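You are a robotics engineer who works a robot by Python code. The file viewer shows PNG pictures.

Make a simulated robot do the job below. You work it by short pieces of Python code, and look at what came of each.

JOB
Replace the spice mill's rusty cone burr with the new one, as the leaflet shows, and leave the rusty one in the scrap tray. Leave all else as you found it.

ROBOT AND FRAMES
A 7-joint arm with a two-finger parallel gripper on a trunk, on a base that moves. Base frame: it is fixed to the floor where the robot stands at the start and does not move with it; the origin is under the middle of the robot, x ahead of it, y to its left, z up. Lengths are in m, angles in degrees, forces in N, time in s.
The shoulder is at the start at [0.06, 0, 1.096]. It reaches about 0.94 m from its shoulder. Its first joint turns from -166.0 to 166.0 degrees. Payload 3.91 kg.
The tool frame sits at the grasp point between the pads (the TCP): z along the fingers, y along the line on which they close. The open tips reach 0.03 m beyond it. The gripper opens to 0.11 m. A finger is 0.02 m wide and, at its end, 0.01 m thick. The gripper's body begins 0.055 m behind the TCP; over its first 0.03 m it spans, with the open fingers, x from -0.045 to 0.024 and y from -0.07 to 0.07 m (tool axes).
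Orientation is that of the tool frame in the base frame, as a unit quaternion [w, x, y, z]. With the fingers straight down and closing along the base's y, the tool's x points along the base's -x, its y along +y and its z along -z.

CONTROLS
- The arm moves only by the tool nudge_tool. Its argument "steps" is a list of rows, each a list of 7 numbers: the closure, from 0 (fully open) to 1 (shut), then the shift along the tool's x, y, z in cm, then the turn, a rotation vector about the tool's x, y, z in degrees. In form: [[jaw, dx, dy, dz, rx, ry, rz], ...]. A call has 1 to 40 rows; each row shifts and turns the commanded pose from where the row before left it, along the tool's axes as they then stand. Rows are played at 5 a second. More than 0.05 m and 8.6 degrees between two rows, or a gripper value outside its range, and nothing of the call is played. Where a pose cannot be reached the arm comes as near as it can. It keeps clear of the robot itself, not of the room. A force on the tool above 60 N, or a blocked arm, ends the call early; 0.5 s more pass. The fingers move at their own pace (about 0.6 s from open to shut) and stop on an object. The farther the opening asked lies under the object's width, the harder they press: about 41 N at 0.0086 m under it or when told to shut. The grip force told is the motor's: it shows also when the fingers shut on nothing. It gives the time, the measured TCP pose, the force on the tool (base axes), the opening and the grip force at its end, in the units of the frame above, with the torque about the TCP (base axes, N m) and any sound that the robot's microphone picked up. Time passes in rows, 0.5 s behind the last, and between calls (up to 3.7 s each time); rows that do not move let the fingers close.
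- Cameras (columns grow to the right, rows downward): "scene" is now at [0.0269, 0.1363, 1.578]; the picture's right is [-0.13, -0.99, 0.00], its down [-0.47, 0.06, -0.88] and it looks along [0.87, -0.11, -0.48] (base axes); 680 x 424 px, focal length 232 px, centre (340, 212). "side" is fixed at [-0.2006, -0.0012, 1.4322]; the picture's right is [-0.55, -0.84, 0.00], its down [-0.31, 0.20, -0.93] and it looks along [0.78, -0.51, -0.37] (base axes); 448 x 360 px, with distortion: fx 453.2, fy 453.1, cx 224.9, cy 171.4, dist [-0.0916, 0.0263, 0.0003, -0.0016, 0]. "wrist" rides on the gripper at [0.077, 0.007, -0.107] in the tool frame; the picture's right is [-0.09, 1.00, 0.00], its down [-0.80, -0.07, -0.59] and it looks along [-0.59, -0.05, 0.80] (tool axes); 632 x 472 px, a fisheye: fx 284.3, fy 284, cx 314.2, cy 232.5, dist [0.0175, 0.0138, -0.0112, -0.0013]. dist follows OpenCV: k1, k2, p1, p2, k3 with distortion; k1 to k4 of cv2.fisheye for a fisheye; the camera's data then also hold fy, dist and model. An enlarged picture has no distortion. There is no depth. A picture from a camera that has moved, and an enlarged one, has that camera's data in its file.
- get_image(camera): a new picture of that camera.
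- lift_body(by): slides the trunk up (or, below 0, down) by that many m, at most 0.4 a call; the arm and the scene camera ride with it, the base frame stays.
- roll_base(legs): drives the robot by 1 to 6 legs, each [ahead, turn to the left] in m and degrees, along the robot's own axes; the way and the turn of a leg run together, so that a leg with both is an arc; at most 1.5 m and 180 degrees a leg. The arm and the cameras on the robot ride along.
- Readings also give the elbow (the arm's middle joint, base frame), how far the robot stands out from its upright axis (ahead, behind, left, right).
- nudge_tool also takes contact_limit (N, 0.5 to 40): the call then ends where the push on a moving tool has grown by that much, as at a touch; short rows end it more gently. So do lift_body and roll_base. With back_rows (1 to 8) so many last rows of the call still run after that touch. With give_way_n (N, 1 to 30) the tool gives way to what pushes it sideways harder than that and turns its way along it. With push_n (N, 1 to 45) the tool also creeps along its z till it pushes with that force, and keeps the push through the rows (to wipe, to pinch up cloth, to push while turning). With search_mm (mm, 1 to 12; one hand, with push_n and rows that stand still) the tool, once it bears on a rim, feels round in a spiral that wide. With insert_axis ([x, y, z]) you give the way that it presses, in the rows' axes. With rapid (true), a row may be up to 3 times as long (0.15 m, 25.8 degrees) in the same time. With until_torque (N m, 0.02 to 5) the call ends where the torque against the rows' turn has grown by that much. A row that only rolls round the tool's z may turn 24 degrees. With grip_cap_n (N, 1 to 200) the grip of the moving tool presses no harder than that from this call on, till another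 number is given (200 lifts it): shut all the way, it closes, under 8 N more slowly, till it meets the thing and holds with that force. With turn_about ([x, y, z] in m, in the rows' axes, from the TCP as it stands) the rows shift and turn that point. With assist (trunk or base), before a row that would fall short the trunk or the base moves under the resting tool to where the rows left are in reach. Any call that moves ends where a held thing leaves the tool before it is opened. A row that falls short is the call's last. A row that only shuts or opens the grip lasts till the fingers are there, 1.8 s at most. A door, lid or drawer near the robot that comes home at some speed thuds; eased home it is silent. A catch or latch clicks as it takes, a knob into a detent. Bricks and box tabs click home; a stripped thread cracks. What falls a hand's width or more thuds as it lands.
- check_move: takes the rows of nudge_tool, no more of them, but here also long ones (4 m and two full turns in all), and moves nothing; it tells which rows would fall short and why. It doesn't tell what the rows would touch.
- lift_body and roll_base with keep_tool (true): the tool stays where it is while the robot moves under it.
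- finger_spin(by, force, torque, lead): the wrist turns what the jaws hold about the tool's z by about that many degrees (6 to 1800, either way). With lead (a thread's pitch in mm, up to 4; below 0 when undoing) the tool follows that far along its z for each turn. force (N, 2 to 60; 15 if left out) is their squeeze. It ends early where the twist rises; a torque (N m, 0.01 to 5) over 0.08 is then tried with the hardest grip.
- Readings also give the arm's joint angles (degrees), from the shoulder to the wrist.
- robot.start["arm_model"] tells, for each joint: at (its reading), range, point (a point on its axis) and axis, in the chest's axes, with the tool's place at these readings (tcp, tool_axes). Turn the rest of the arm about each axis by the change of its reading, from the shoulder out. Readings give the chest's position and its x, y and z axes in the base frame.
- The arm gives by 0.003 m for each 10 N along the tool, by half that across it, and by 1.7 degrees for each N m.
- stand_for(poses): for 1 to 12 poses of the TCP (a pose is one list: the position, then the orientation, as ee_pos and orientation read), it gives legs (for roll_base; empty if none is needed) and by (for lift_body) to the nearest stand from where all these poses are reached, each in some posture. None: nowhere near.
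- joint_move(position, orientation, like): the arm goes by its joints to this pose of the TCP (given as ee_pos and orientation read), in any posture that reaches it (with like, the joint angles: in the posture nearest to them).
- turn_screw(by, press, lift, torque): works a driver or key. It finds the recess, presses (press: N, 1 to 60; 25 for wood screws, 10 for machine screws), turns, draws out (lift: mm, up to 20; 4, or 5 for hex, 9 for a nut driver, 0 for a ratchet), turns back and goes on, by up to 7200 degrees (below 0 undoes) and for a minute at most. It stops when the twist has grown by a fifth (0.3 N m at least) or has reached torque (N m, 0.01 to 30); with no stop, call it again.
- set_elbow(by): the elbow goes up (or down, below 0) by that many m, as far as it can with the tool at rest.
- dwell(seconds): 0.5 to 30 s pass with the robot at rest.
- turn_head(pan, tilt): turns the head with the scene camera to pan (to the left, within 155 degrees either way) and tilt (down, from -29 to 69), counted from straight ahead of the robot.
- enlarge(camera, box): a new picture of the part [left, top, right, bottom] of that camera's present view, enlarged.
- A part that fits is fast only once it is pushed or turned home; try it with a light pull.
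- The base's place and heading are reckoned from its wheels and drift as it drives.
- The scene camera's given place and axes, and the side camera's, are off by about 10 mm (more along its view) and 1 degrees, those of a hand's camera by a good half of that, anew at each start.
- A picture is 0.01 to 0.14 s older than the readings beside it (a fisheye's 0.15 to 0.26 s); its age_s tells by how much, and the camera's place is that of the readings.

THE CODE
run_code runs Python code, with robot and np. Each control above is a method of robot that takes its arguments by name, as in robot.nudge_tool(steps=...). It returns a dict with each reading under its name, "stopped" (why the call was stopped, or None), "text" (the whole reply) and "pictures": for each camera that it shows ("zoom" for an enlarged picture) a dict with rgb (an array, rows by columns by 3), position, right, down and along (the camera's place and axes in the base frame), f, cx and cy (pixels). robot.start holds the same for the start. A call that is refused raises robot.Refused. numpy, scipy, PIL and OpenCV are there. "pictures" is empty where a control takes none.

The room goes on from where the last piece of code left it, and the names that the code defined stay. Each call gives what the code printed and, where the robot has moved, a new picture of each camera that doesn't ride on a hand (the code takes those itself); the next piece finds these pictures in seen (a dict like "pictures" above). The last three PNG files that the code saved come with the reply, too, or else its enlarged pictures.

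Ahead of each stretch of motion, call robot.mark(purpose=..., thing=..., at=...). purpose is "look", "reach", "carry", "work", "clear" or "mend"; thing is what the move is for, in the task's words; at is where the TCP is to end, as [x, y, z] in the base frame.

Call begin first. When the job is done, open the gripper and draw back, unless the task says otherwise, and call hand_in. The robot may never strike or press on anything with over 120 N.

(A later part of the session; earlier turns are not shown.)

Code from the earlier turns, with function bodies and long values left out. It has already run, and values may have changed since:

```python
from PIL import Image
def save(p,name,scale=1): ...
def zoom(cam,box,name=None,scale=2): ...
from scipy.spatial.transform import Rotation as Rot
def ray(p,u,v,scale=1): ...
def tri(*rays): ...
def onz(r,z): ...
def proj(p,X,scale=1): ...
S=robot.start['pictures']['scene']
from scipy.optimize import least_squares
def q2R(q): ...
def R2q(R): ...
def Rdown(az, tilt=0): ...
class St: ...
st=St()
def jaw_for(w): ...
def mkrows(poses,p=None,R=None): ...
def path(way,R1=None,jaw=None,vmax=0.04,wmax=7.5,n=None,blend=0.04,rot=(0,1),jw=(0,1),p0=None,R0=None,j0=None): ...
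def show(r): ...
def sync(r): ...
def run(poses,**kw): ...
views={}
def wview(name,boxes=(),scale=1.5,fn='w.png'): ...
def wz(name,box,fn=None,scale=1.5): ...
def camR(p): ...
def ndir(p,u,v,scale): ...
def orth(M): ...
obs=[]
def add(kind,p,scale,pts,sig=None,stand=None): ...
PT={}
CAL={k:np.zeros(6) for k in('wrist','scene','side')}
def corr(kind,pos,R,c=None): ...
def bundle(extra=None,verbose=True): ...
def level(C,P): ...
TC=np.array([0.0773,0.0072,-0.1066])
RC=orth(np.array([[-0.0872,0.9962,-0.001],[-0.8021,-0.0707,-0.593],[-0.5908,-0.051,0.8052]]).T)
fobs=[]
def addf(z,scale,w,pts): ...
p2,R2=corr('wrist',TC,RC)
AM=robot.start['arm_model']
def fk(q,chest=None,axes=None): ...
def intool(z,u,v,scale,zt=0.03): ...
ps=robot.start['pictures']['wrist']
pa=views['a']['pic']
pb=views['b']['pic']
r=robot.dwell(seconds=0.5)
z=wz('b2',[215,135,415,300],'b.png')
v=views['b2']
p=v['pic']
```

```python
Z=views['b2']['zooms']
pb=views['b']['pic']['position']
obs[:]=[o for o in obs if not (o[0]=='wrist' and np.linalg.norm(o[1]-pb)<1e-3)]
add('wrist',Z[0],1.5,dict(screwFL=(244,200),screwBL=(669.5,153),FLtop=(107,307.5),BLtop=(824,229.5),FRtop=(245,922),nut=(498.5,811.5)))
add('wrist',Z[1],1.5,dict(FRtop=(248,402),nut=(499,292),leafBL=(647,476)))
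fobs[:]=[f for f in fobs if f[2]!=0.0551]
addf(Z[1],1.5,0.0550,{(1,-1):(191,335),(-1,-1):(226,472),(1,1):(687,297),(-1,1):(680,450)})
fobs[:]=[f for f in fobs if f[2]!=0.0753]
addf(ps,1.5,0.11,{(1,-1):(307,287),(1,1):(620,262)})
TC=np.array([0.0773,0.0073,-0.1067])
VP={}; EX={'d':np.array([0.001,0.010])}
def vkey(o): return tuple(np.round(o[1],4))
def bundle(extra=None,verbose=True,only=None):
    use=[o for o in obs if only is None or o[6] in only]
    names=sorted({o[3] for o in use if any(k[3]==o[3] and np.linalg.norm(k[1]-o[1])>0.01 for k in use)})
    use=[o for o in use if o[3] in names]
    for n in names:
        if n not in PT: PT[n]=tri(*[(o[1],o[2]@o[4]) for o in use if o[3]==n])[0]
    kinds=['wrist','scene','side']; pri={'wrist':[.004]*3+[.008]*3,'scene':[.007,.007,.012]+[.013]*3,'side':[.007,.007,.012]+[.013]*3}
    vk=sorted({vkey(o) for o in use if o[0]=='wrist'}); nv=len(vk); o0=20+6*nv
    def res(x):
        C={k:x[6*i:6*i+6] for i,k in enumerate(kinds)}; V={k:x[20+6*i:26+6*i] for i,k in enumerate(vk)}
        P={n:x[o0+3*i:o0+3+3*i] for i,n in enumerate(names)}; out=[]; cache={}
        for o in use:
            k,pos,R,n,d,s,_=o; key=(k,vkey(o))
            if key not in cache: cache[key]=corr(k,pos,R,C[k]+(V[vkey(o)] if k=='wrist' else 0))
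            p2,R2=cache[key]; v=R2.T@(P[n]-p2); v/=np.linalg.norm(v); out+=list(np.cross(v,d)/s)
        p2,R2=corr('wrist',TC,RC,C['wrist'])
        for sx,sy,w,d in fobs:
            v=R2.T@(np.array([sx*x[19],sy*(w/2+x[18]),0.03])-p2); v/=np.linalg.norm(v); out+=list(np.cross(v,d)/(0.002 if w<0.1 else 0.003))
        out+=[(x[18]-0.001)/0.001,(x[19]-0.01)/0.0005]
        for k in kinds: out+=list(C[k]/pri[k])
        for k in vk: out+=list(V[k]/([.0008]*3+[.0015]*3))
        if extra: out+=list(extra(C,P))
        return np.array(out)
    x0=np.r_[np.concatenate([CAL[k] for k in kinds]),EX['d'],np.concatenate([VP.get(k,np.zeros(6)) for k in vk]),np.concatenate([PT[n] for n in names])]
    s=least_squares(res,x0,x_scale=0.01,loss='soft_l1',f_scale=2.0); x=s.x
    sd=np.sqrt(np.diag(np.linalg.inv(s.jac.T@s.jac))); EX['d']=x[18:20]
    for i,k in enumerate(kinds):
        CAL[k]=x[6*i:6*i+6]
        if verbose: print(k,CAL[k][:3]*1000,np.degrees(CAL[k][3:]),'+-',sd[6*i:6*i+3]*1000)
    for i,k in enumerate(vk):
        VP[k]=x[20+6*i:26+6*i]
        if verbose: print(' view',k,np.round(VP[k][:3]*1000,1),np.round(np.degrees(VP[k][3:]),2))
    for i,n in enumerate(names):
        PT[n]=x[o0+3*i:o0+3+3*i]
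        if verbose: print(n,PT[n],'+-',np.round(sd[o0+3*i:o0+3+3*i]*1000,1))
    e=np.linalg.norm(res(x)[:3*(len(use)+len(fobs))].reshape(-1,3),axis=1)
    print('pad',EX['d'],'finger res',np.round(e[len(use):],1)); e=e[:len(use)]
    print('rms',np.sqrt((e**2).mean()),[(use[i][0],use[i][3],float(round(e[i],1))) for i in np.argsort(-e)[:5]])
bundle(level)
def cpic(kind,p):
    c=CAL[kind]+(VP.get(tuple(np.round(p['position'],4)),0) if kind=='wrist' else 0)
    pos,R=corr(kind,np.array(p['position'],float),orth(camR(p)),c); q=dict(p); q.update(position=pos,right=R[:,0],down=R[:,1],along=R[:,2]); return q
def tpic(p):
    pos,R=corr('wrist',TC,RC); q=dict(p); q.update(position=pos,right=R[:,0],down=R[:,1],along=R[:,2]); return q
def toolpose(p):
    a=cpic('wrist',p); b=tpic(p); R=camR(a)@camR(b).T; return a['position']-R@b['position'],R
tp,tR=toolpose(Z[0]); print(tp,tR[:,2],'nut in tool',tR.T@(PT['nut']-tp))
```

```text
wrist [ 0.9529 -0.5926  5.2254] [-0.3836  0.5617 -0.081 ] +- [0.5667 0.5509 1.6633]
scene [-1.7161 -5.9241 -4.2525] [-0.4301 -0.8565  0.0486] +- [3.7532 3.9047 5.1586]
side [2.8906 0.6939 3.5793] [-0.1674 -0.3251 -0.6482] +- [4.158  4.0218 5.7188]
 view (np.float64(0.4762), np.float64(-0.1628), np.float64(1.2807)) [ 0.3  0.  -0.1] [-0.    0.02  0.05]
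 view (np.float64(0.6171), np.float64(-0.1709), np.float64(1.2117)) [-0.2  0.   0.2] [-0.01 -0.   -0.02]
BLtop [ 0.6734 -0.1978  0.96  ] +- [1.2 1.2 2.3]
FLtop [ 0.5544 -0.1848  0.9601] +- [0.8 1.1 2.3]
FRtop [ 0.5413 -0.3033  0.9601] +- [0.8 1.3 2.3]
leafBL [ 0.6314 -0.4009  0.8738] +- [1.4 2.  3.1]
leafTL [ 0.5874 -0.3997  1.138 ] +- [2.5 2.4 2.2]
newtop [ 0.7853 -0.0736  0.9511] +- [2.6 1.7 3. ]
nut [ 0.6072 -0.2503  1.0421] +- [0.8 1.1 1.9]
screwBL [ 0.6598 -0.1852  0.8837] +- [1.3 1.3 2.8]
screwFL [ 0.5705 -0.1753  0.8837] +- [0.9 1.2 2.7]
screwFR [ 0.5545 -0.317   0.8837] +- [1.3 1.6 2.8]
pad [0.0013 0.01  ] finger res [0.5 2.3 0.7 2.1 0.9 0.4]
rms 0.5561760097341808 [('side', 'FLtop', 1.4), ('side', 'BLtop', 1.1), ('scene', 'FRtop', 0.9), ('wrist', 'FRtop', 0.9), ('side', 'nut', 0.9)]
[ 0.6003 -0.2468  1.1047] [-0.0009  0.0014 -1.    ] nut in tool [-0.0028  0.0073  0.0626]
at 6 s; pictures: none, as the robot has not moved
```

```python
from PIL import ImageDraw
def circ(c,r,z,n=72):
    a=np.linspace(0,2*np.pi,n+1); return np.c_[c[0]+r*np.cos(a),c[1]+r*np.sin(a),np.full(n+1,z)]
def overlay(p,curves,fn,scale=2,gain=1.0):
    im=Image.fromarray(np.clip(255*(np.asarray(p['rgb'])/255.)**(1/gain),0,255).astype(np.uint8)); im=im.resize((int(im.width*scale),int(im.height*scale)),Image.LANCZOS); d=ImageDraw.Draw(im)
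    cols=['lime','cyan','yellow','magenta','white','orange']
    for i,c in enumerate(curves):
        uv=[tuple(proj(p,X,scale)) for X in c]
        if len(uv)==1: u,v=uv[0]; d.line([(u-6,v),(u+6,v)],fill=cols[i%6]); d.line([(u,v-6),(u,v+6)],fill=cols[i%6])
        elif len(uv)>20:
            for u,v in uv: d.ellipse([u-1,v-1,u+1,v+1],fill=cols[i%6])
        else: d.line(uv,fill=cols[i%6],width=1)
    im.save(fn)
def fitcirc(p,pts,scale,z):
    P=np.array([onz(ray(p,u,v,scale),z)[:2] for u,v in pts]); A=np.c_[2*P,np.ones(len(P))]; s=np.linalg.lstsq(A,(P**2).sum(1),rcond=None)[0]
    r=np.sqrt(s[2]+s[0]**2+s[1]**2); return s[:2],r,np.abs(np.linalg.norm(P-s[:2],axis=1)-r).max()
W=cpic('wrist',Z[0]); W1=cpic('wrist',Z[1])
print('nut',fitcirc(W,[(397,808),(498,713),(601,805),(500,902)],1.5,PT['nut'][2]))
for zz in (1.0,1.005,1.01,1.015): print('hopper',zz,fitcirc(W,[(189,680),(490,377),(799,660),(290,450),(700,445)],1.5,zz))
sn=zoom('side',[88,180,160,240])
c=PT['nut']; zt=c[2]
cs=[circ(c,0.0157,zt),circ(c,0.0157,zt-0.010),circ(c,0.0145,zt-0.014),circ(c,0.0145,zt-0.026),circ(c,0.052,1.008)]
overlay(cpic('side',sn),cs,'a.png',2.5,1.5); overlay(W1,cs,'b.png',1.5,1.3)
```

```text
nut (array([ 0.6072, -0.2504]), np.float64(0.014494602971760579), np.float64(6.688403881672383e-06))
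hopper 1.0 (array([ 0.6071, -0.2524]), np.float64(0.051412153843608886), np.float64(0.0004912022877420971))
hopper 1.005 (array([ 0.6073, -0.2505]), np.float64(0.05017006812327681), np.float64(0.0004793351454104519))
hopper 1.01 (array([ 0.6076, -0.2486]), np.float64(0.04892798240293845), np.float64(0.00046746800307380376))
hopper 1.015 (array([ 0.6078, -0.2467]), np.float64(0.04768589668260349), np.float64(0.0004556008607373846))
at 6 s; pictures: a.png, b.png
```

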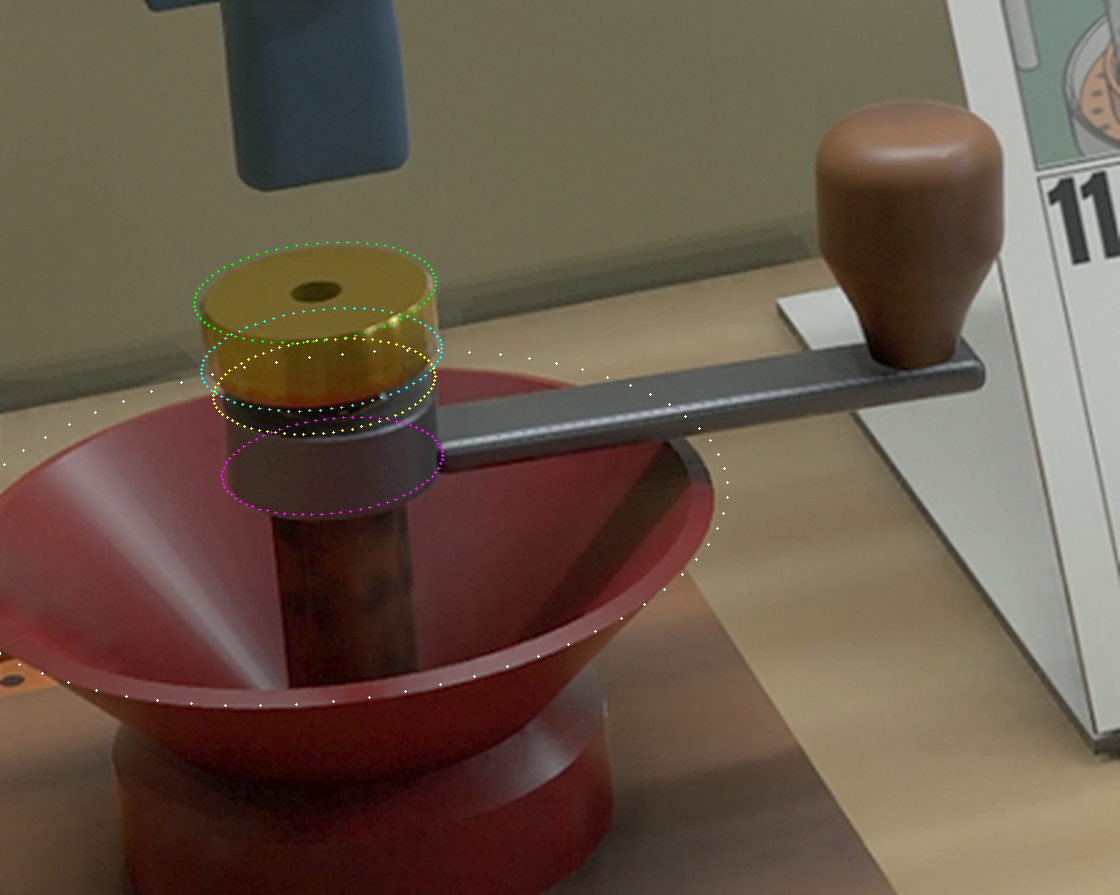

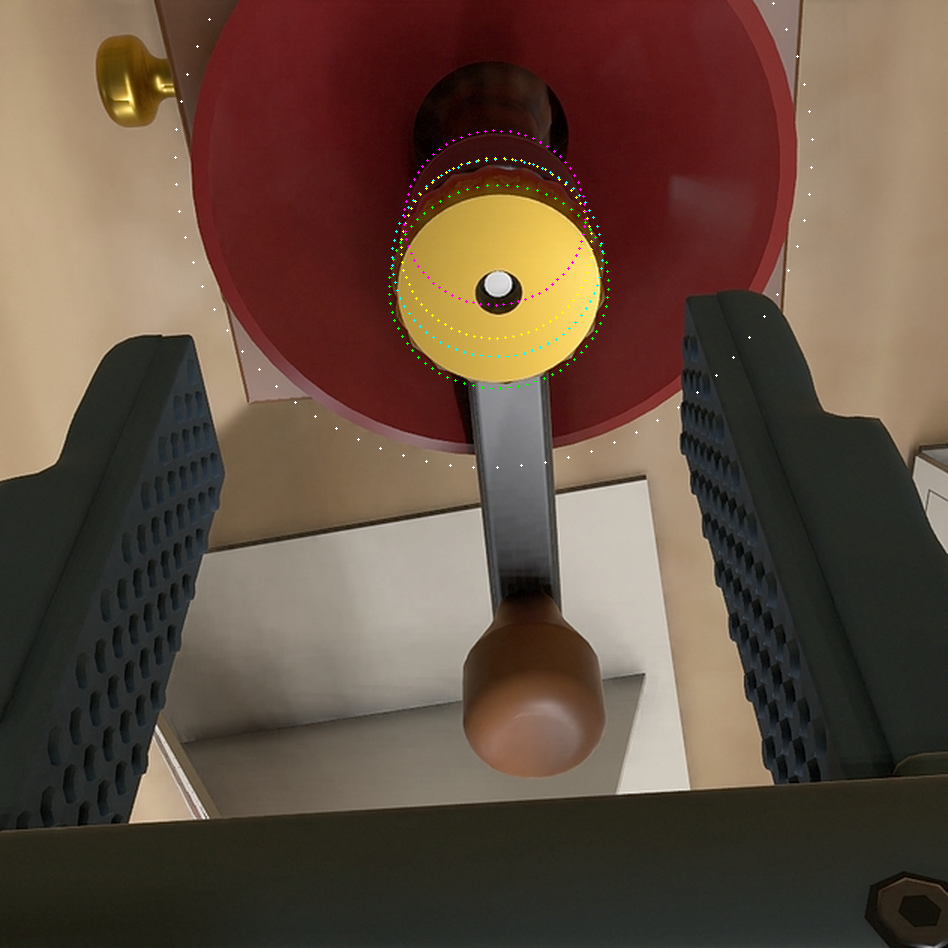

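```python
def hold(poses,n=2,jaw=None):
    p,R,j=poses[-1]; return poses+[(p,R,j if jaw is None else jaw)]*n
d=PT['nut']-tp
tgt=np.array([st.p[0]+d[0],st.p[1]+d[1],1.0637])
robot.mark(purpose='reach',thing='brass nut of the spice mill',at=list(tgt))
r=run(hold(path([[tgt[0],tgt[1],1.085],tgt],jaw=jaw_for(0.042),vmax=0.015,blend=0.015),1))
print(tgt,fk(r['joint angles'],r['chest position'])[0])
wview('c',fn=None)
z=wz('c',[200,20,430,250],'a.png')
z=wz('c',[250,150,390,290],'b.png')
sn=zoom('side',[88,170,160,230],'c.png',2.5)
```

```text
t 7.4 stopped None pos [0.6064, -0.2506, 1.0637] az 83.19 z [-0.0027  0.003  -1.    ] F [0.3, 0.1, 0.1] M [0.0, -0.03, 0.0] w 0.0418 gf 0.0 
  q [-1.1, 45.7, -45.7, 74.7, 32.5, 72.9, 51.6] elbow [0.3501, -0.0212, 1.3402] chest [-0.0, -0.0008, 1.0969]
[ 0.6069 -0.2523  1.0637] [ 0.6068 -0.2512  1.0647]
at 7 s; pictures: scene, side, a.png, b.png, c.png
```

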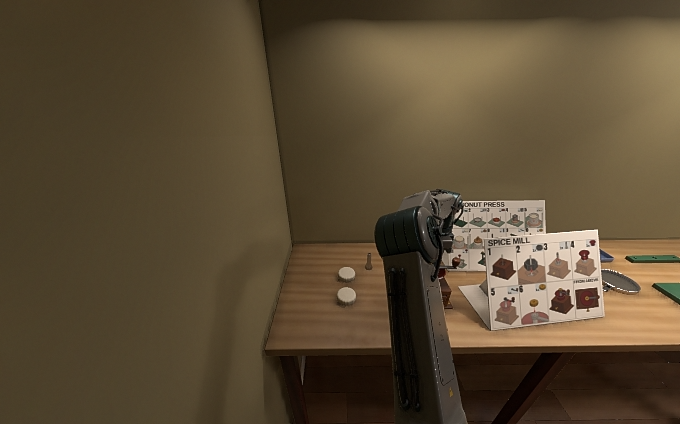

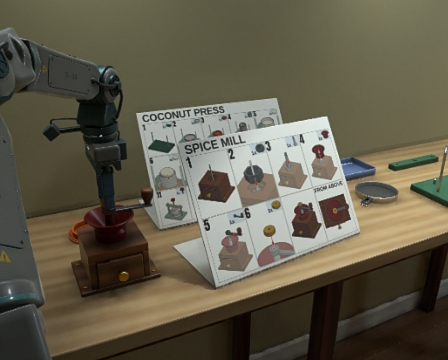

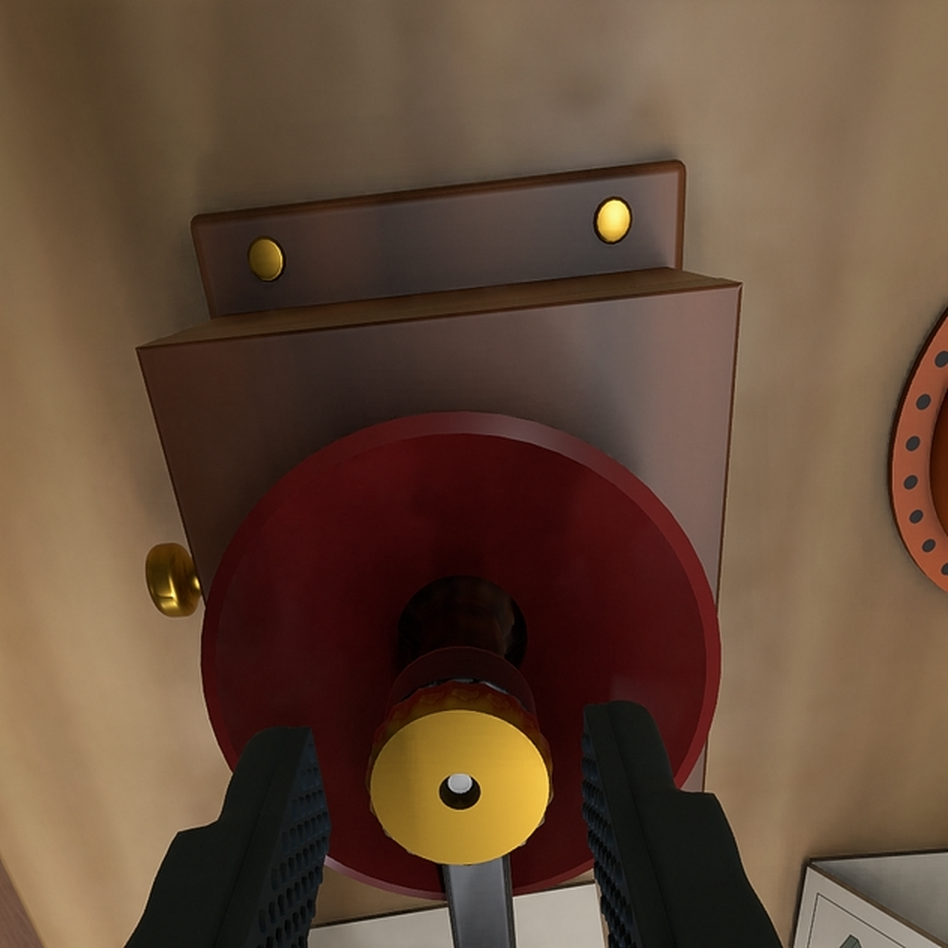

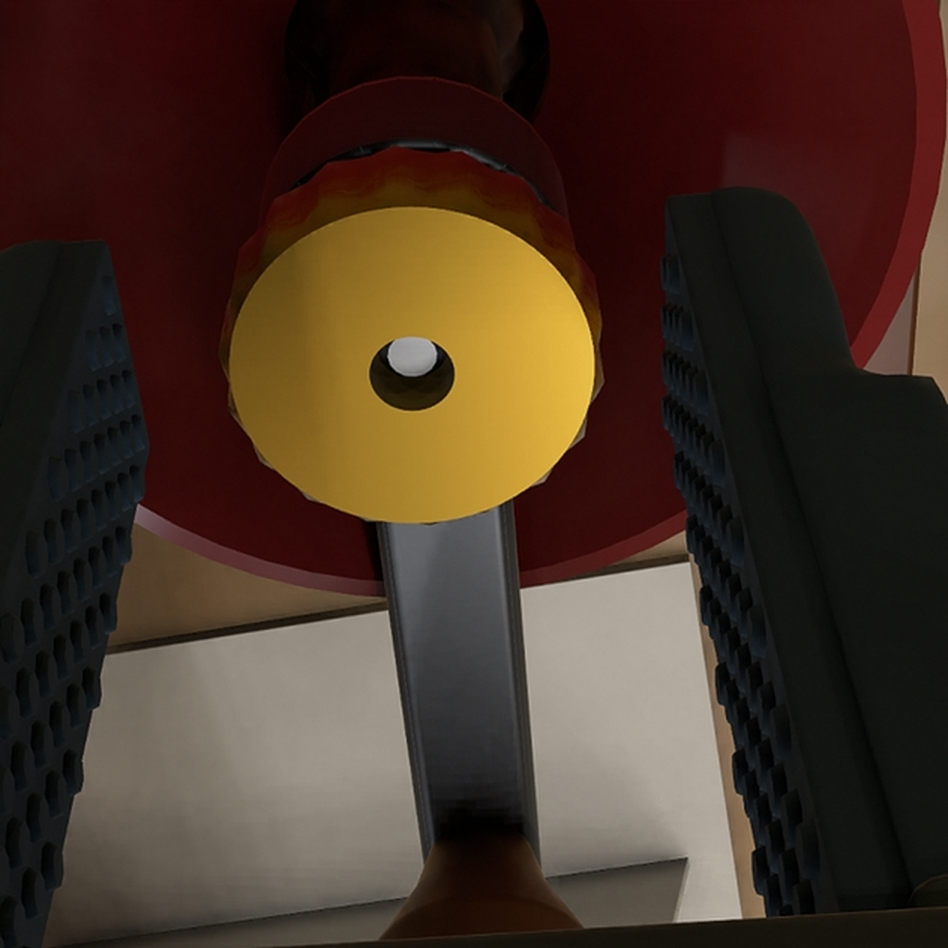

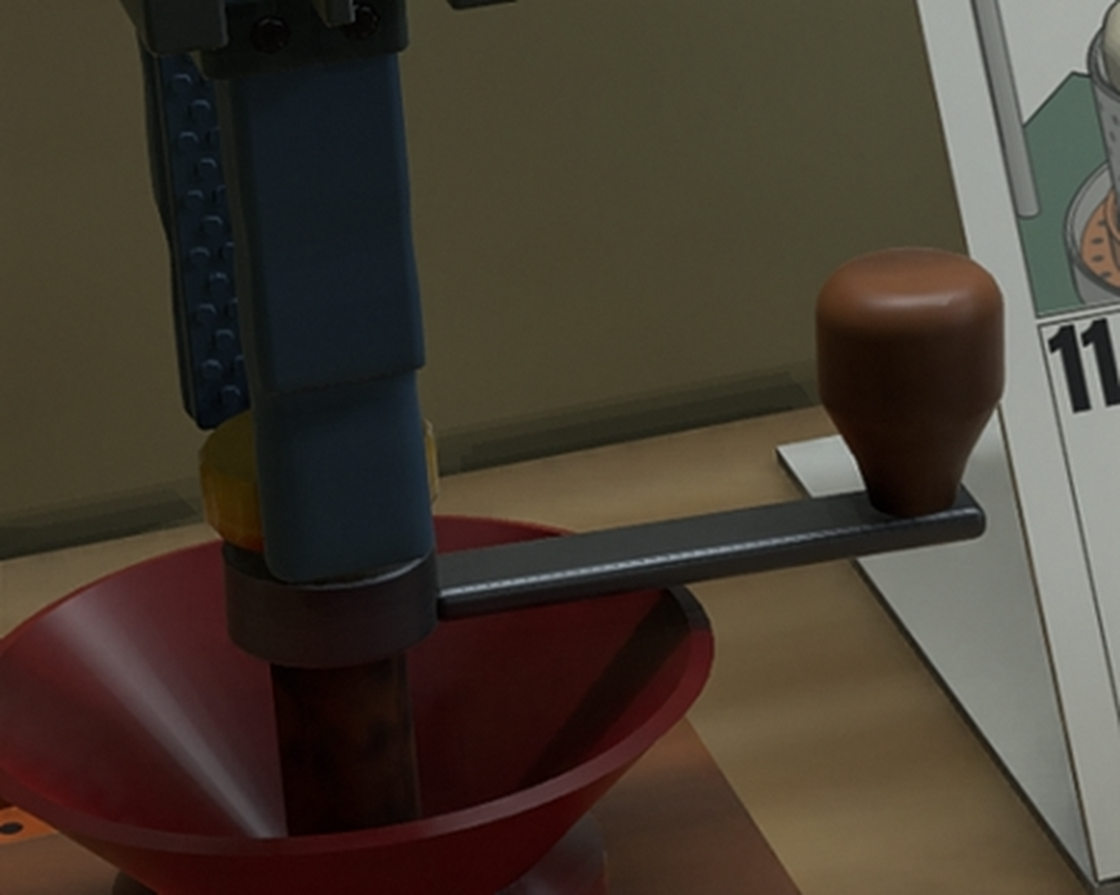

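```python
Z=views['c']['zooms']
add('wrist',Z[0],1.5,dict(screwFL=(266.5,259),screwBL=(613,220),FLtop=(136,348.5),BLtop=(742.5,283),nut=(460,791.5)))
add('wrist',Z[1],1.5,dict(nut=(412,373.5),leafBL=(690,556)))
addf(Z[1],1.5,0.042,{(1,-1):(107,240),(-1,-1):(150,450),(1,1):(666,196)})
bundle(level)
tp,tR=toolpose(Z[0]); print(tp,tR[:,2],'nut in tool',tR.T@(PT['nut']-tp))
print('nut circle in tool',fitcirc(tpic(Z[1]),[(229,365),(412,207),(595,363),(425,523)],1.5,(tR.T@(PT['nut']-tp))[2]))
w=0.042/2+EX['d'][0]
cs=[[tp+tR@np.array(v) for v in [(0.01,s*w,0),(0.01,s*w,0.03),(-0.01,s*w,0.03),(-0.01,s*w,0)]] for s in (1,-1)]
cs+=[[tp+tR@np.array(v) for v in [(0.01,-0.031,0.01),(0.01,-0.031,0.03),(-0.01,-0.031,0.03),(-0.01,-0.031,0.01)]],circ(PT['nut'],0.015,PT['nut'][2])]
overlay(cpic('side',sn),cs,'a.png',2.5,1.8)
```

```text
wrist [ 1.0581 -0.4883  5.4785] [-0.362   0.5081 -0.0672] +- [0.5102 0.5071 1.481 ]
scene [-2.055  -6.0341 -5.4619] [-0.4675 -0.8269  0.0872] +- [3.6251 3.8669 4.6873]
side [3.5948 1.0286 1.9241] [-0.2067 -0.2862 -0.6319] +- [4.0493 3.9594 5.2013]
 view (np.float64(0.4762), np.float64(-0.1628), np.float64(1.2807)) [-0.  -0.   0.1] [ 0.   -0.    0.05]
 view (np.float64(0.6171), np.float64(-0.1709), np.float64(1.2117)) [-0.1 -0.1  0.9] [-0.02 -0.01 -0.01]
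 view (np.float64(0.6227), np.float64(-0.1753), np.float64(1.1707)) [ 0.1  0.  -1. ] [ 0.01  0.02 -0.  ]
BLtop [ 0.6735 -0.1985  0.9586] +- [0.9 1.  1.9]
FLtop [ 0.5542 -0.1853  0.9587] +- [0.6 0.9 1.9]
FRtop [ 0.541  -0.3041  0.9587] +- [0.7 1.1 1.9]
leafBL [ 0.6311 -0.402   0.872 ] +- [1.1 1.7 2.6]
leafTL [ 0.5872 -0.4009  1.1369] +- [2.5 2.3 2. ]
newtop [ 0.7858 -0.074   0.9496] +- [2.3 1.5 2.7]
nut [ 0.6071 -0.2511  1.0408] +- [0.6 1.  1.6]
screwBL [ 0.6598 -0.1858  0.882 ] +- [1.  1.1 2.3]
screwFL [ 0.5704 -0.1758  0.882 ] +- [0.8 1.  2.2]
screwFR [ 0.5541 -0.3179  0.882 ] +- [1.2 1.4 2.3]
pad [0.0012 0.01  ] finger res [0.6 2.  0.8 2.4 1.  0.5 0.5 0.3 0.4]
rms 0.5335442402123548 [('side', 'FLtop', 1.5), ('side', 'BLtop', 1.1), ('wrist', 'FRtop', 0.9), ('scene', 'FRtop', 0.9), ('side', 'nut', 0.9)]
[ 0.606  -0.2504  1.0648] [-0.004   0.0022 -1.    ] nut in tool [-0.0006  0.0013  0.0239]
nut circle in tool (array([-0.0007,  0.0013]), np.float64(0.014542463874127356), np.float64(3.888721540501461e-06))
at 7 s; pictures: a.png
```

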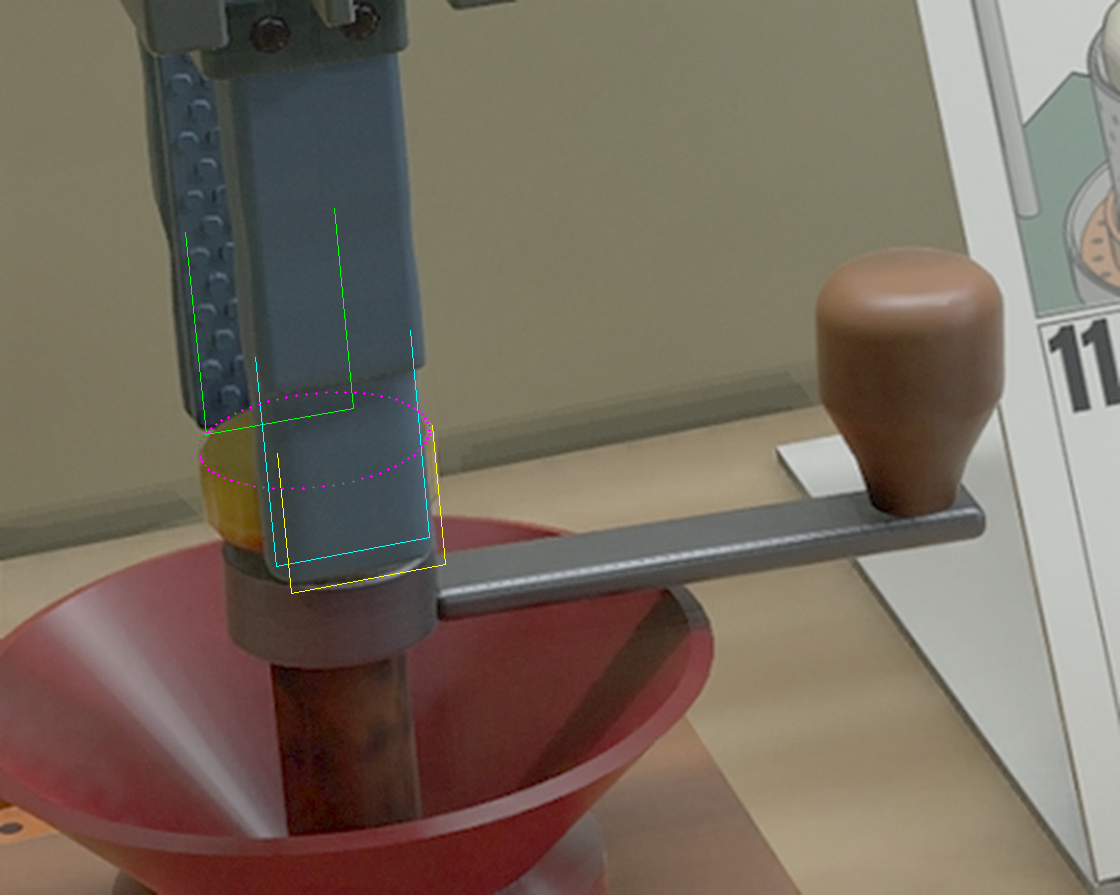

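```python
tgt=st.p+st.R@np.array([-0.0012,0.0013,0.0028])
r=run([(tgt,st.R,st.jaw)])
NUTCMD=tgt.copy()
robot.mark(purpose='work',thing='brass nut (unscrew)',at=list(tgt))
r=robot.finger_spin(by=-360,force=20,torque=1.0,lead=-1.5); print(r['text']); st.r=r
wview('d')
z=wz('d',[250,150,390,290],'b.png')
sn=zoom('side',[88,170,160,230],'c.png',2.5)
```

```text
t 8.0 stopped None pos [0.6077, -0.2521, 1.0609] az 83.19 z [-0.0042  0.0017 -1.    ] F [0.1, 1.1, -0.3] M [-0.01, 0.0, 0.03] w 0.0418 gf 0.1 
  q [-0.8, 46.1, -45.5, 74.5, 32.6, 72.7, 51.5] elbow [0.3522, -0.0211, 1.3418] chest [0.0001, -0.0008, 1.0968]
t: 31.0
ee_pos: [0.608, -0.2526, 1.0623]
orientation: [0.0, -0.665, 0.747, -0.001]
contact_force: [-0.2, 0.3, -0.3]
mean force: [-0.15, 0.17, -0.16]
moment: [-0.01, 0.02, -0.02]
gripper_width: 0.0462
gripper_force: 0.1
joint angles: [28.5, 38.6, 6.3, 74.7, -4.3, 66.9, -105.2]
elbow: [0.2975, -0.1217, 1.3719]
trunk travel left (down, up): [-0.541, 0.069]
robot x, y, heading: [0.0019, 0.002, -0.0]
stands out: [0.666, 0.25, 0.258, 0.355]
chest position: [-0.0, -0.0008, 1.0968]
chest axes: [[1.0, 0.0, -0.0001], [0.0, 1.0, 0.0], [0.0001, 0.0, 1.0]]
head pan, tilt: [-7.5, 28.5]
fingers rolled: -360.0
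strokes: 3
at 31 s; pictures: scene, side, w.png, b.png, c.png
```

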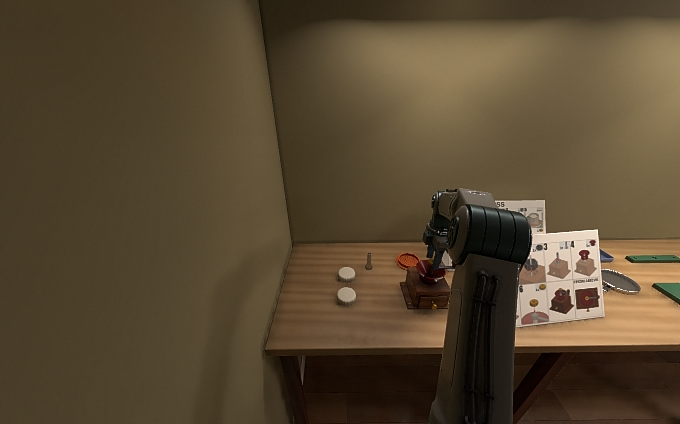

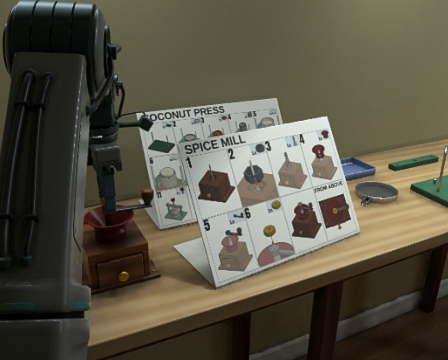

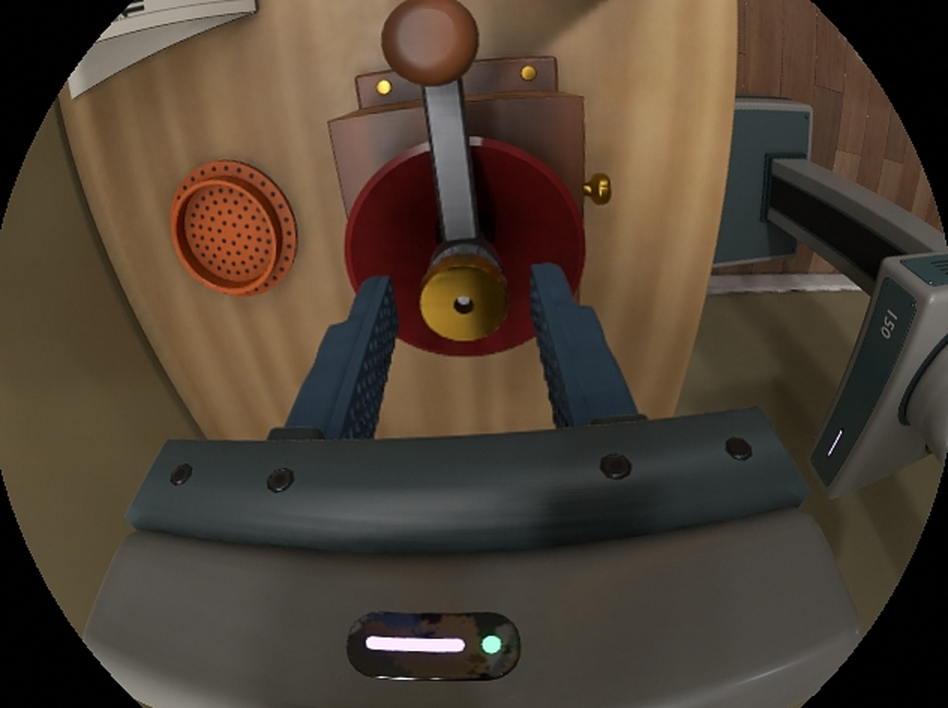

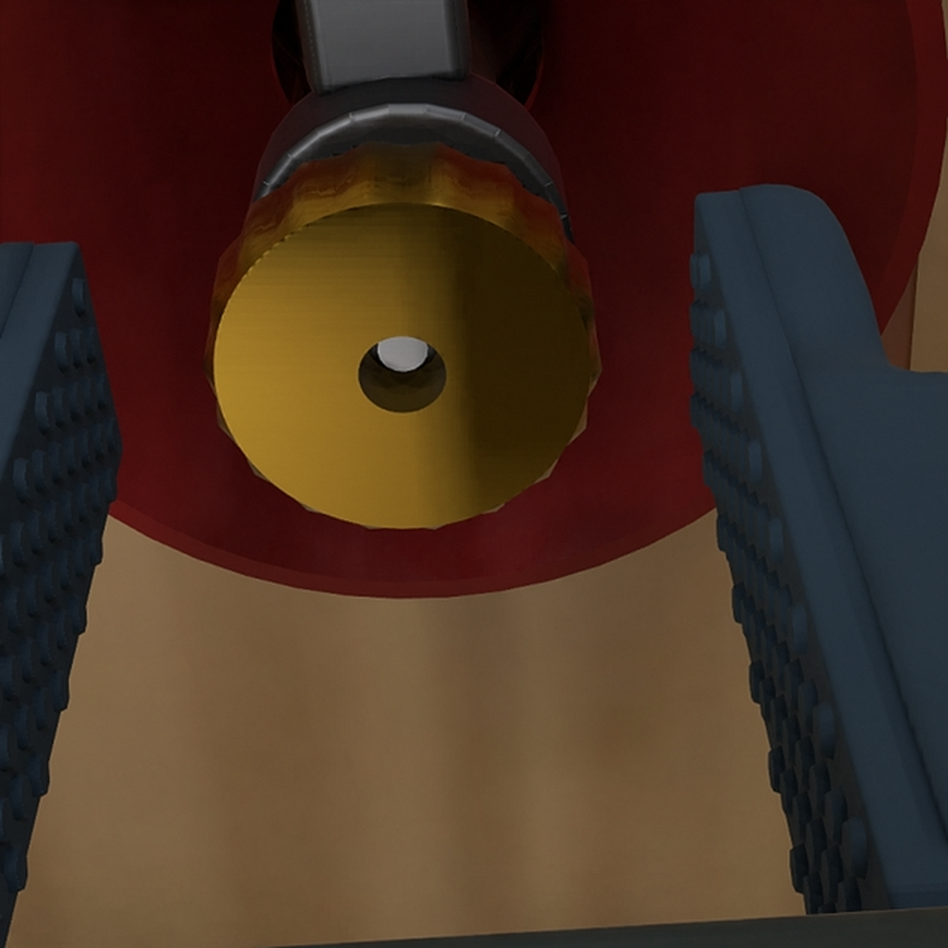

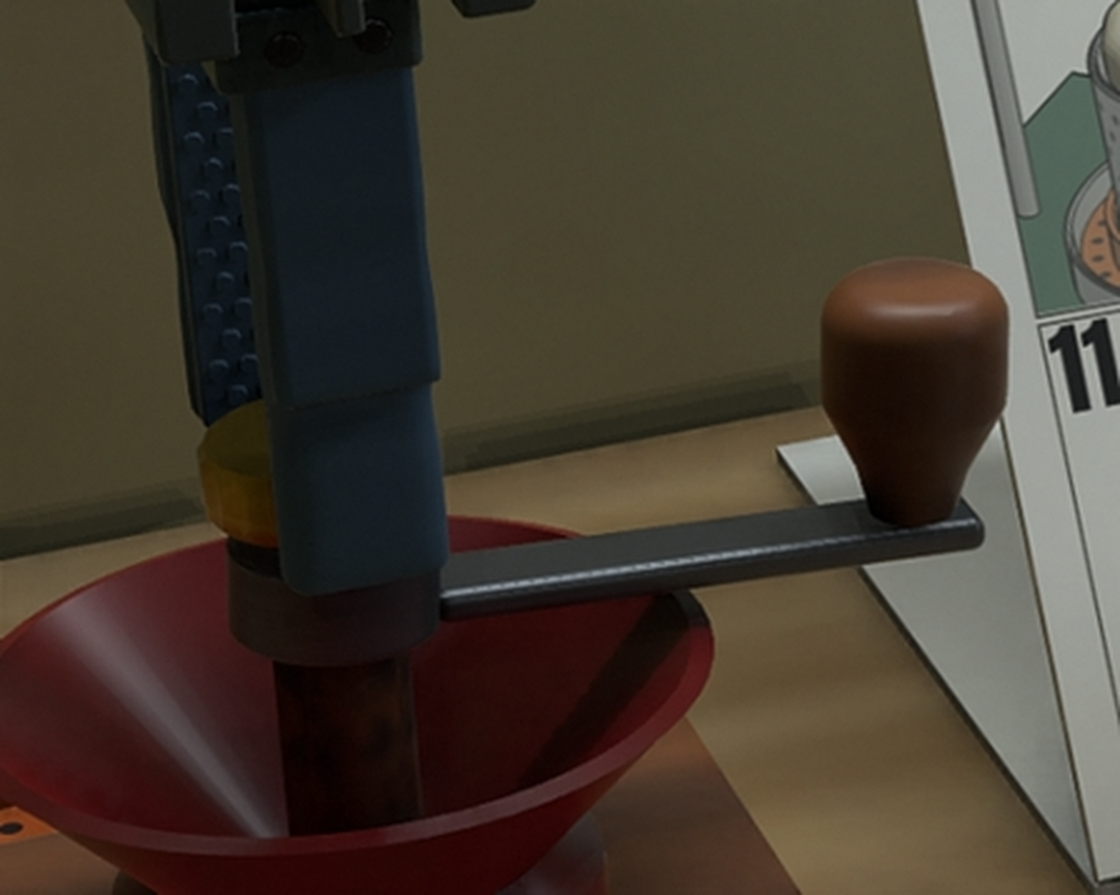

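```python
sync(st.r); st.jaw=jaw_for(0.046)
z=wz('d',[200,20,430,250],'a.png')
sn2=zoom('side',[96,188,126,212],'c.png',2.5)
```

```text
at 31 s; pictures: a.png, c.png
```

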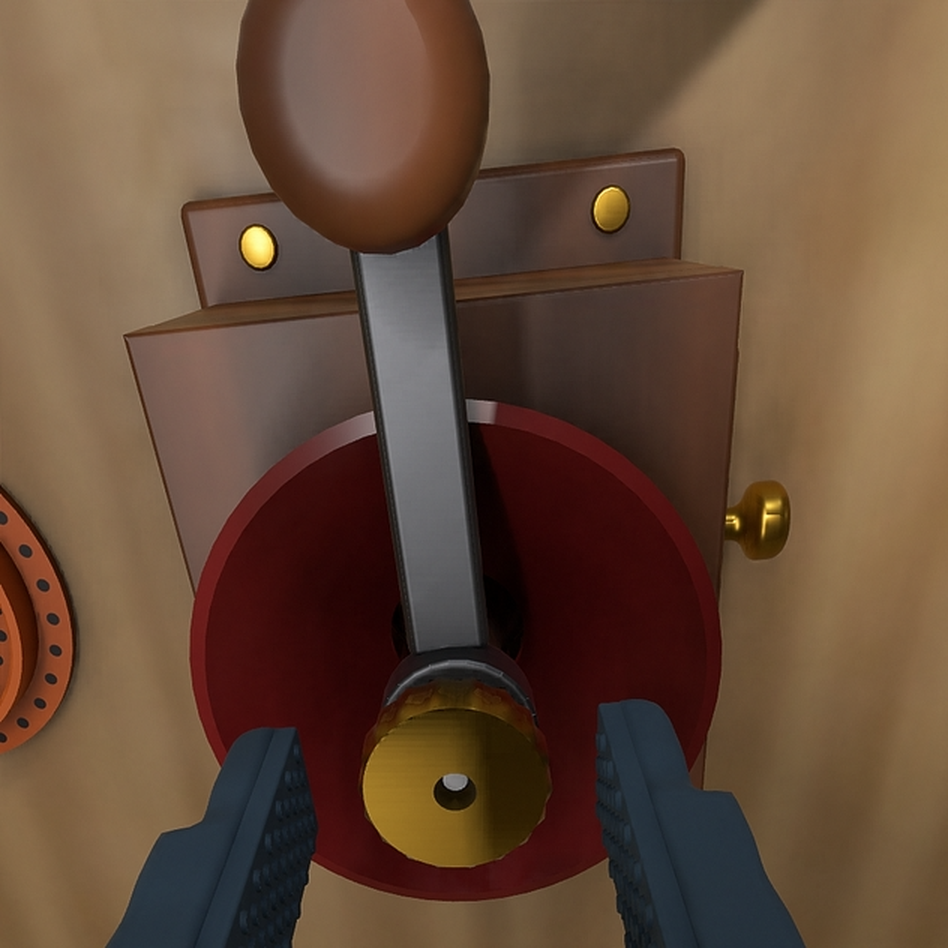

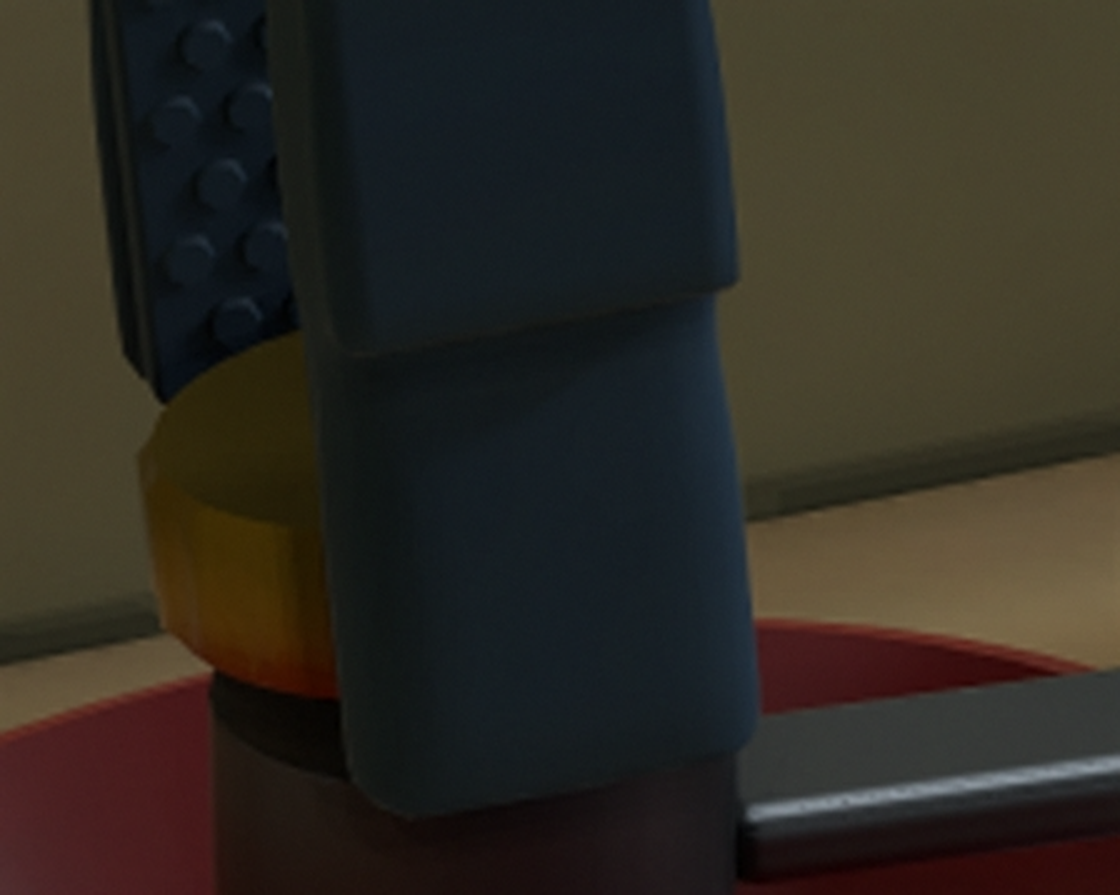

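```python
Z=views['d']['zooms']
add('wrist',Z[1],1.5,dict(screwBR=(258,247),screwFR=(611,209),BRtop=(124,336),FRtop=(744,270)))
addf(Z[0],1.5,0.0462,{(1,-1):(78,242),(-1,-1):(122,452),(1,1):(695,193)})
PT['BRtop']=PT['BLtop']+PT['FRtop']-PT['FLtop']; PT['screwBR']=PT['screwBL']+PT['screwFR']-PT['screwFL']
# mill model: top corners and screws tied to one rigid, level box
def level(C,P):
    o=[(P['FLtop'][2]-P['FRtop'][2])/.0002,(P['FLtop'][2]-P['BLtop'][2])/.0002,(P['screwFL'][2]-P['screwBL'][2])/.0002,(P['screwFL'][2]-P['screwFR'][2])/.0002]
    c=(P['FRtop']+P['BLtop'])/2; c2=(P['screwFR']+P['screwBL'])/2
    o+=list((P['nut'][:2]-c[:2])/.0002)+list((c2[:2]-c[:2])/.0002)
    a=P['BLtop']-P['FLtop']; b=P['FRtop']-P['FLtop']; o+=[(a@b)/0.12/.0002]
    a2=P['screwBL']-P['screwFL']; b2=P['screwFR']-P['screwFL']; o+=[(a2@b)/0.12/.0002,(a@b2)/0.12/.0002]
    for n,X in(('BRtop',P['BLtop']+P['FRtop']-P['FLtop']),('screwBR',P['screwBL']+P['screwFR']-P['screwFL'])):
        for ob in obs:
            if ob[3]==n and ob[6]==0:
                p2,R2=corr(ob[0],ob[1],ob[2],C[ob[0]]+CURV.get(vkey(ob),0)); v=R2.T@(X-p2); v/=np.linalg.norm(v); o+=list(np.cross(v,ob[4])/ob[5])
    return o
CURV={}
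import inspect
def bundle(extra=None,verbose=True,only=None):
    use=[o for o in obs if only is None or o[6] in only]
    names=sorted({o[3] for o in use if any(k[3]==o[3] and np.linalg.norm(k[1]-o[1])>0.01 for k in use)})
    use=[o for o in use if o[3] in names]
    for n in names:
        if n not in PT: PT[n]=tri(*[(o[1],o[2]@o[4]) for o in use if o[3]==n])[0]
    kinds=['wrist','scene','side']; pri={'wrist':[.004]*3+[.008]*3,'scene':[.007,.007,.012]+[.013]*3,'side':[.007,.007,.012]+[.013]*3}
    vk=sorted({vkey(o) for o in use if o[0]=='wrist'}); nv=len(vk); o0=20+6*nv
    def res(x):
        C={k:x[6*i:6*i+6] for i,k in enumerate(kinds)}; V={k:x[20+6*i:26+6*i] for i,k in enumerate(vk)}; CURV.update(V)
        P={n:x[o0+3*i:o0+3+3*i] for i,n in enumerate(names)}; out=[]; cache={}
        for o in use:
            k,pos,R,n,d,s,_=o; key=(k,vkey(o))
            if key not in cache: cache[key]=corr(k,pos,R,C[k]+(V[vkey(o)] if k=='wrist' else 0))
            p2,R2=cache[key]; v=R2.T@(P[n]-p2); v/=np.linalg.norm(v); out+=list(np.cross(v,d)/s)
        p2,R2=corr('wrist',TC,RC,C['wrist'])
        for sx,sy,w,d in fobs:
            v=R2.T@(np.array([sx*x[19],sy*(w/2+x[18]),0.03])-p2); v/=np.linalg.norm(v); out+=list(np.cross(v,d)/(0.002 if w<0.1 else 0.003))
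        out+=[(x[18]-0.001)/0.001,(x[19]-0.01)/0.0005]
        for k in kinds: out+=list(C[k]/pri[k])
        for k in vk: out+=list(V[k]/([.0008]*3+[.0015]*3))
        if extra: out+=list(extra(C,P))
        return np.array(out)
    x0=np.r_[np.concatenate([CAL[k] for k in kinds]),EX['d'],np.concatenate([VP.get(k,np.zeros(6)) for k in vk]),np.concatenate([PT[n] for n in names])]
    s=least_squares(res,x0,x_scale=0.01,loss='soft_l1',f_scale=2.0); x=s.x
    sd=np.sqrt(np.diag(np.linalg.inv(s.jac.T@s.jac))); EX['d']=x[18:20]
    for i,k in enumerate(kinds):
        CAL[k]=x[6*i:6*i+6]
        if verbose: print(k,CAL[k][:3]*1000,np.degrees(CAL[k][3:]),'+-',sd[6*i:6*i+3]*1000)
    for i,k in enumerate(vk):
        VP[k]=x[20+6*i:26+6*i]
        if verbose: print(' view',np.array(k),np.round(VP[k][:3]*1000,1),np.round(np.degrees(VP[k][3:]),2))
    for i,n in enumerate(names):
        PT[n]=x[o0+3*i:o0+3+3*i]
        if verbose: print(n,PT[n],'+-',np.round(sd[o0+3*i:o0+3+3*i]*1000,1))
    PT['BRtop']=PT['BLtop']+PT['FRtop']-PT['FLtop']; PT['screwBR']=PT['screwBL']+PT['screwFR']-PT['screwFL']
    e=np.linalg.norm(res(x)[:3*(len(use)+len(fobs))].reshape(-1,3),axis=1)
    print('pad',EX['d'],'finger res',np.round(e[len(use):],1)); e=e[:len(use)]
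    print('rms',np.sqrt((e**2).mean()),[(use[i][0],use[i][3],float(round(e[i],1))) for i in np.argsort(-e)[:5]])
bundle(level)
for k in('c','d'):
    tp,tR=toolpose(views[k]['zooms'][0]); print(k,tp,tR[:,2],'axis in tool',tR.T@(PT['nut']-tp))
W=cpic('wrist',Z[0])
for dz in(0,0.001,0.002): print(dz,fitcirc(W,[(214,368),(402,203),(590,365),(410,529)],1.5,PT['nut'][2]+dz))
print('c',fitcirc(cpic('wrist',views['c']['zooms'][1]),[(229,365),(412,207),(595,363),(425,523)],1.5,PT['nut'][2]))
```

```text
wrist [ 1.2474 -0.3784  6.5553] [-0.2912  0.4366 -0.047 ] +- [0.3633 0.3712 1.1419]
scene [-0.8652 -4.8988 -5.2996] [-0.4306 -0.8449  0.1596] +- [3.4781 3.6884 4.4967]
side [4.6939 2.2016 2.8225] [-0.2212 -0.3032 -0.5268] +- [3.9499 3.8869 4.9709]
 view [ 0.4762 -0.1628  1.2807] [-0.4  0.1 -0.1] [0.   0.   0.05]
 view [ 0.5917 -0.3278  1.1692] [0.  0.1 0.6] [-0.   -0.    0.01]
 view [ 0.6171 -0.1709  1.2117] [0.1 0.1 0.9] [-0.03 -0.01 -0.02]
 view [ 0.6227 -0.1753  1.1707] [ 0.2  0.1 -1. ] [ 0.    0.01 -0.  ]
BLtop [ 0.6735 -0.1992  0.9575] +- [0.7 0.6 1.3]
FLtop [ 0.554  -0.1858  0.9575] +- [0.5 0.6 1.2]
FRtop [ 0.5407 -0.3049  0.9575] +- [0.5 0.6 1.2]
leafBL [ 0.6308 -0.4025  0.8709] +- [0.8 1.2 2. ]
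leafTL [ 0.587  -0.4019  1.1354] +- [2.5 2.  1.7]
newtop [ 0.7858 -0.0747  0.9486] +- [2.2 1.3 2.2]
nut [ 0.607  -0.252   1.0396] +- [0.5 0.5 1. ]
screwBL [ 0.6598 -0.1864  0.8809] +- [0.7 0.7 1.6]
screwFL [ 0.5702 -0.1763  0.8809] +- [0.6 0.7 1.6]
screwFR [ 0.5543 -0.3179  0.8809] +- [0.6 0.7 1.6]
pad [0.0011 0.0099] finger res [0.4 1.9 0.8 2.6 1.  0.9 0.5 0.3 0.2 0.3 0.6 0.5]
rms 0.6214113162116518 [('side', 'FLtop', 1.7), ('scene', 'screwFR', 1.5), ('scene', 'FRtop', 1.1), ('side', 'BLtop', 1.1), ('wrist', 'FRtop', 1.0)]
c [ 0.6061 -0.2505  1.0648] [-0.0042  0.0021 -1.    ] axis in tool [-0.0014  0.0012  0.0251]
d [ 0.608  -0.2514  1.0621] [-0.0001 -0.0003 -1.    ] axis in tool [0.0007 0.0009 0.0225]
0 (array([ 0.6075, -0.2514]), np.float64(0.014686771808659002), np.float64(2.5885721602860595e-05))
0.001 (array([ 0.6073, -0.252 ]), np.float64(0.014568028114342376), np.float64(2.5676433526748005e-05))
0.002 (array([ 0.6072, -0.2526]), np.float64(0.014449284420021089), np.float64(2.546714545534519e-05))
c (array([ 0.607 , -0.2521]), np.float64(0.014568962531623882), np.float64(8.63949086695251e-06))
at 31 s; pictures: none, as the robot has not moved
```

```python
robot.mark(purpose='work',thing='brass nut (unscrew)',at=[0.608,-0.2525,1.068])
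r=robot.finger_spin(by=-1800,force=20,torque=0.6,lead=-1.0); print(r['text']); sync(r)
wview('e',fn=None)
z=wz('e',[250,150,390,290],'b.png')
sn=zoom('side',[88,170,160,230],'c.png',2.5)
```

```text
t: 100.0
ee_pos: [0.6077, -0.253, 1.0658]
orientation: [-0.001, 0.973, -0.229, 0.003]
contact_force: [-0.6, 1.2, 0.6]
mean force: [-0.15, -0.1, -0.17]
moment: [-0.01, 0.02, -0.01]
gripper_width: 0.0458
gripper_force: 0.1
joint angles: [41.9, 41.1, 28.9, 74.6, -19.7, 69.0, -165.6]
elbow: [0.2785, -0.1723, 1.3611]
trunk travel left (down, up): [-0.541, 0.069]
robot x, y, heading: [0.0019, 0.002, -0.0]
stands out: [0.7, 0.25, 0.258, 0.317]
chest position: [-0.0, -0.0008, 1.0968]
chest axes: [[1.0, 0.0, -0.0001], [0.0, 1.0, 0.0], [0.0001, 0.0, 1.0]]
head pan, tilt: [-7.5, 28.5]
fingers rolled: -970.0
strokes: 6
at 100 s; pictures: scene, side, b.png, c.png
```

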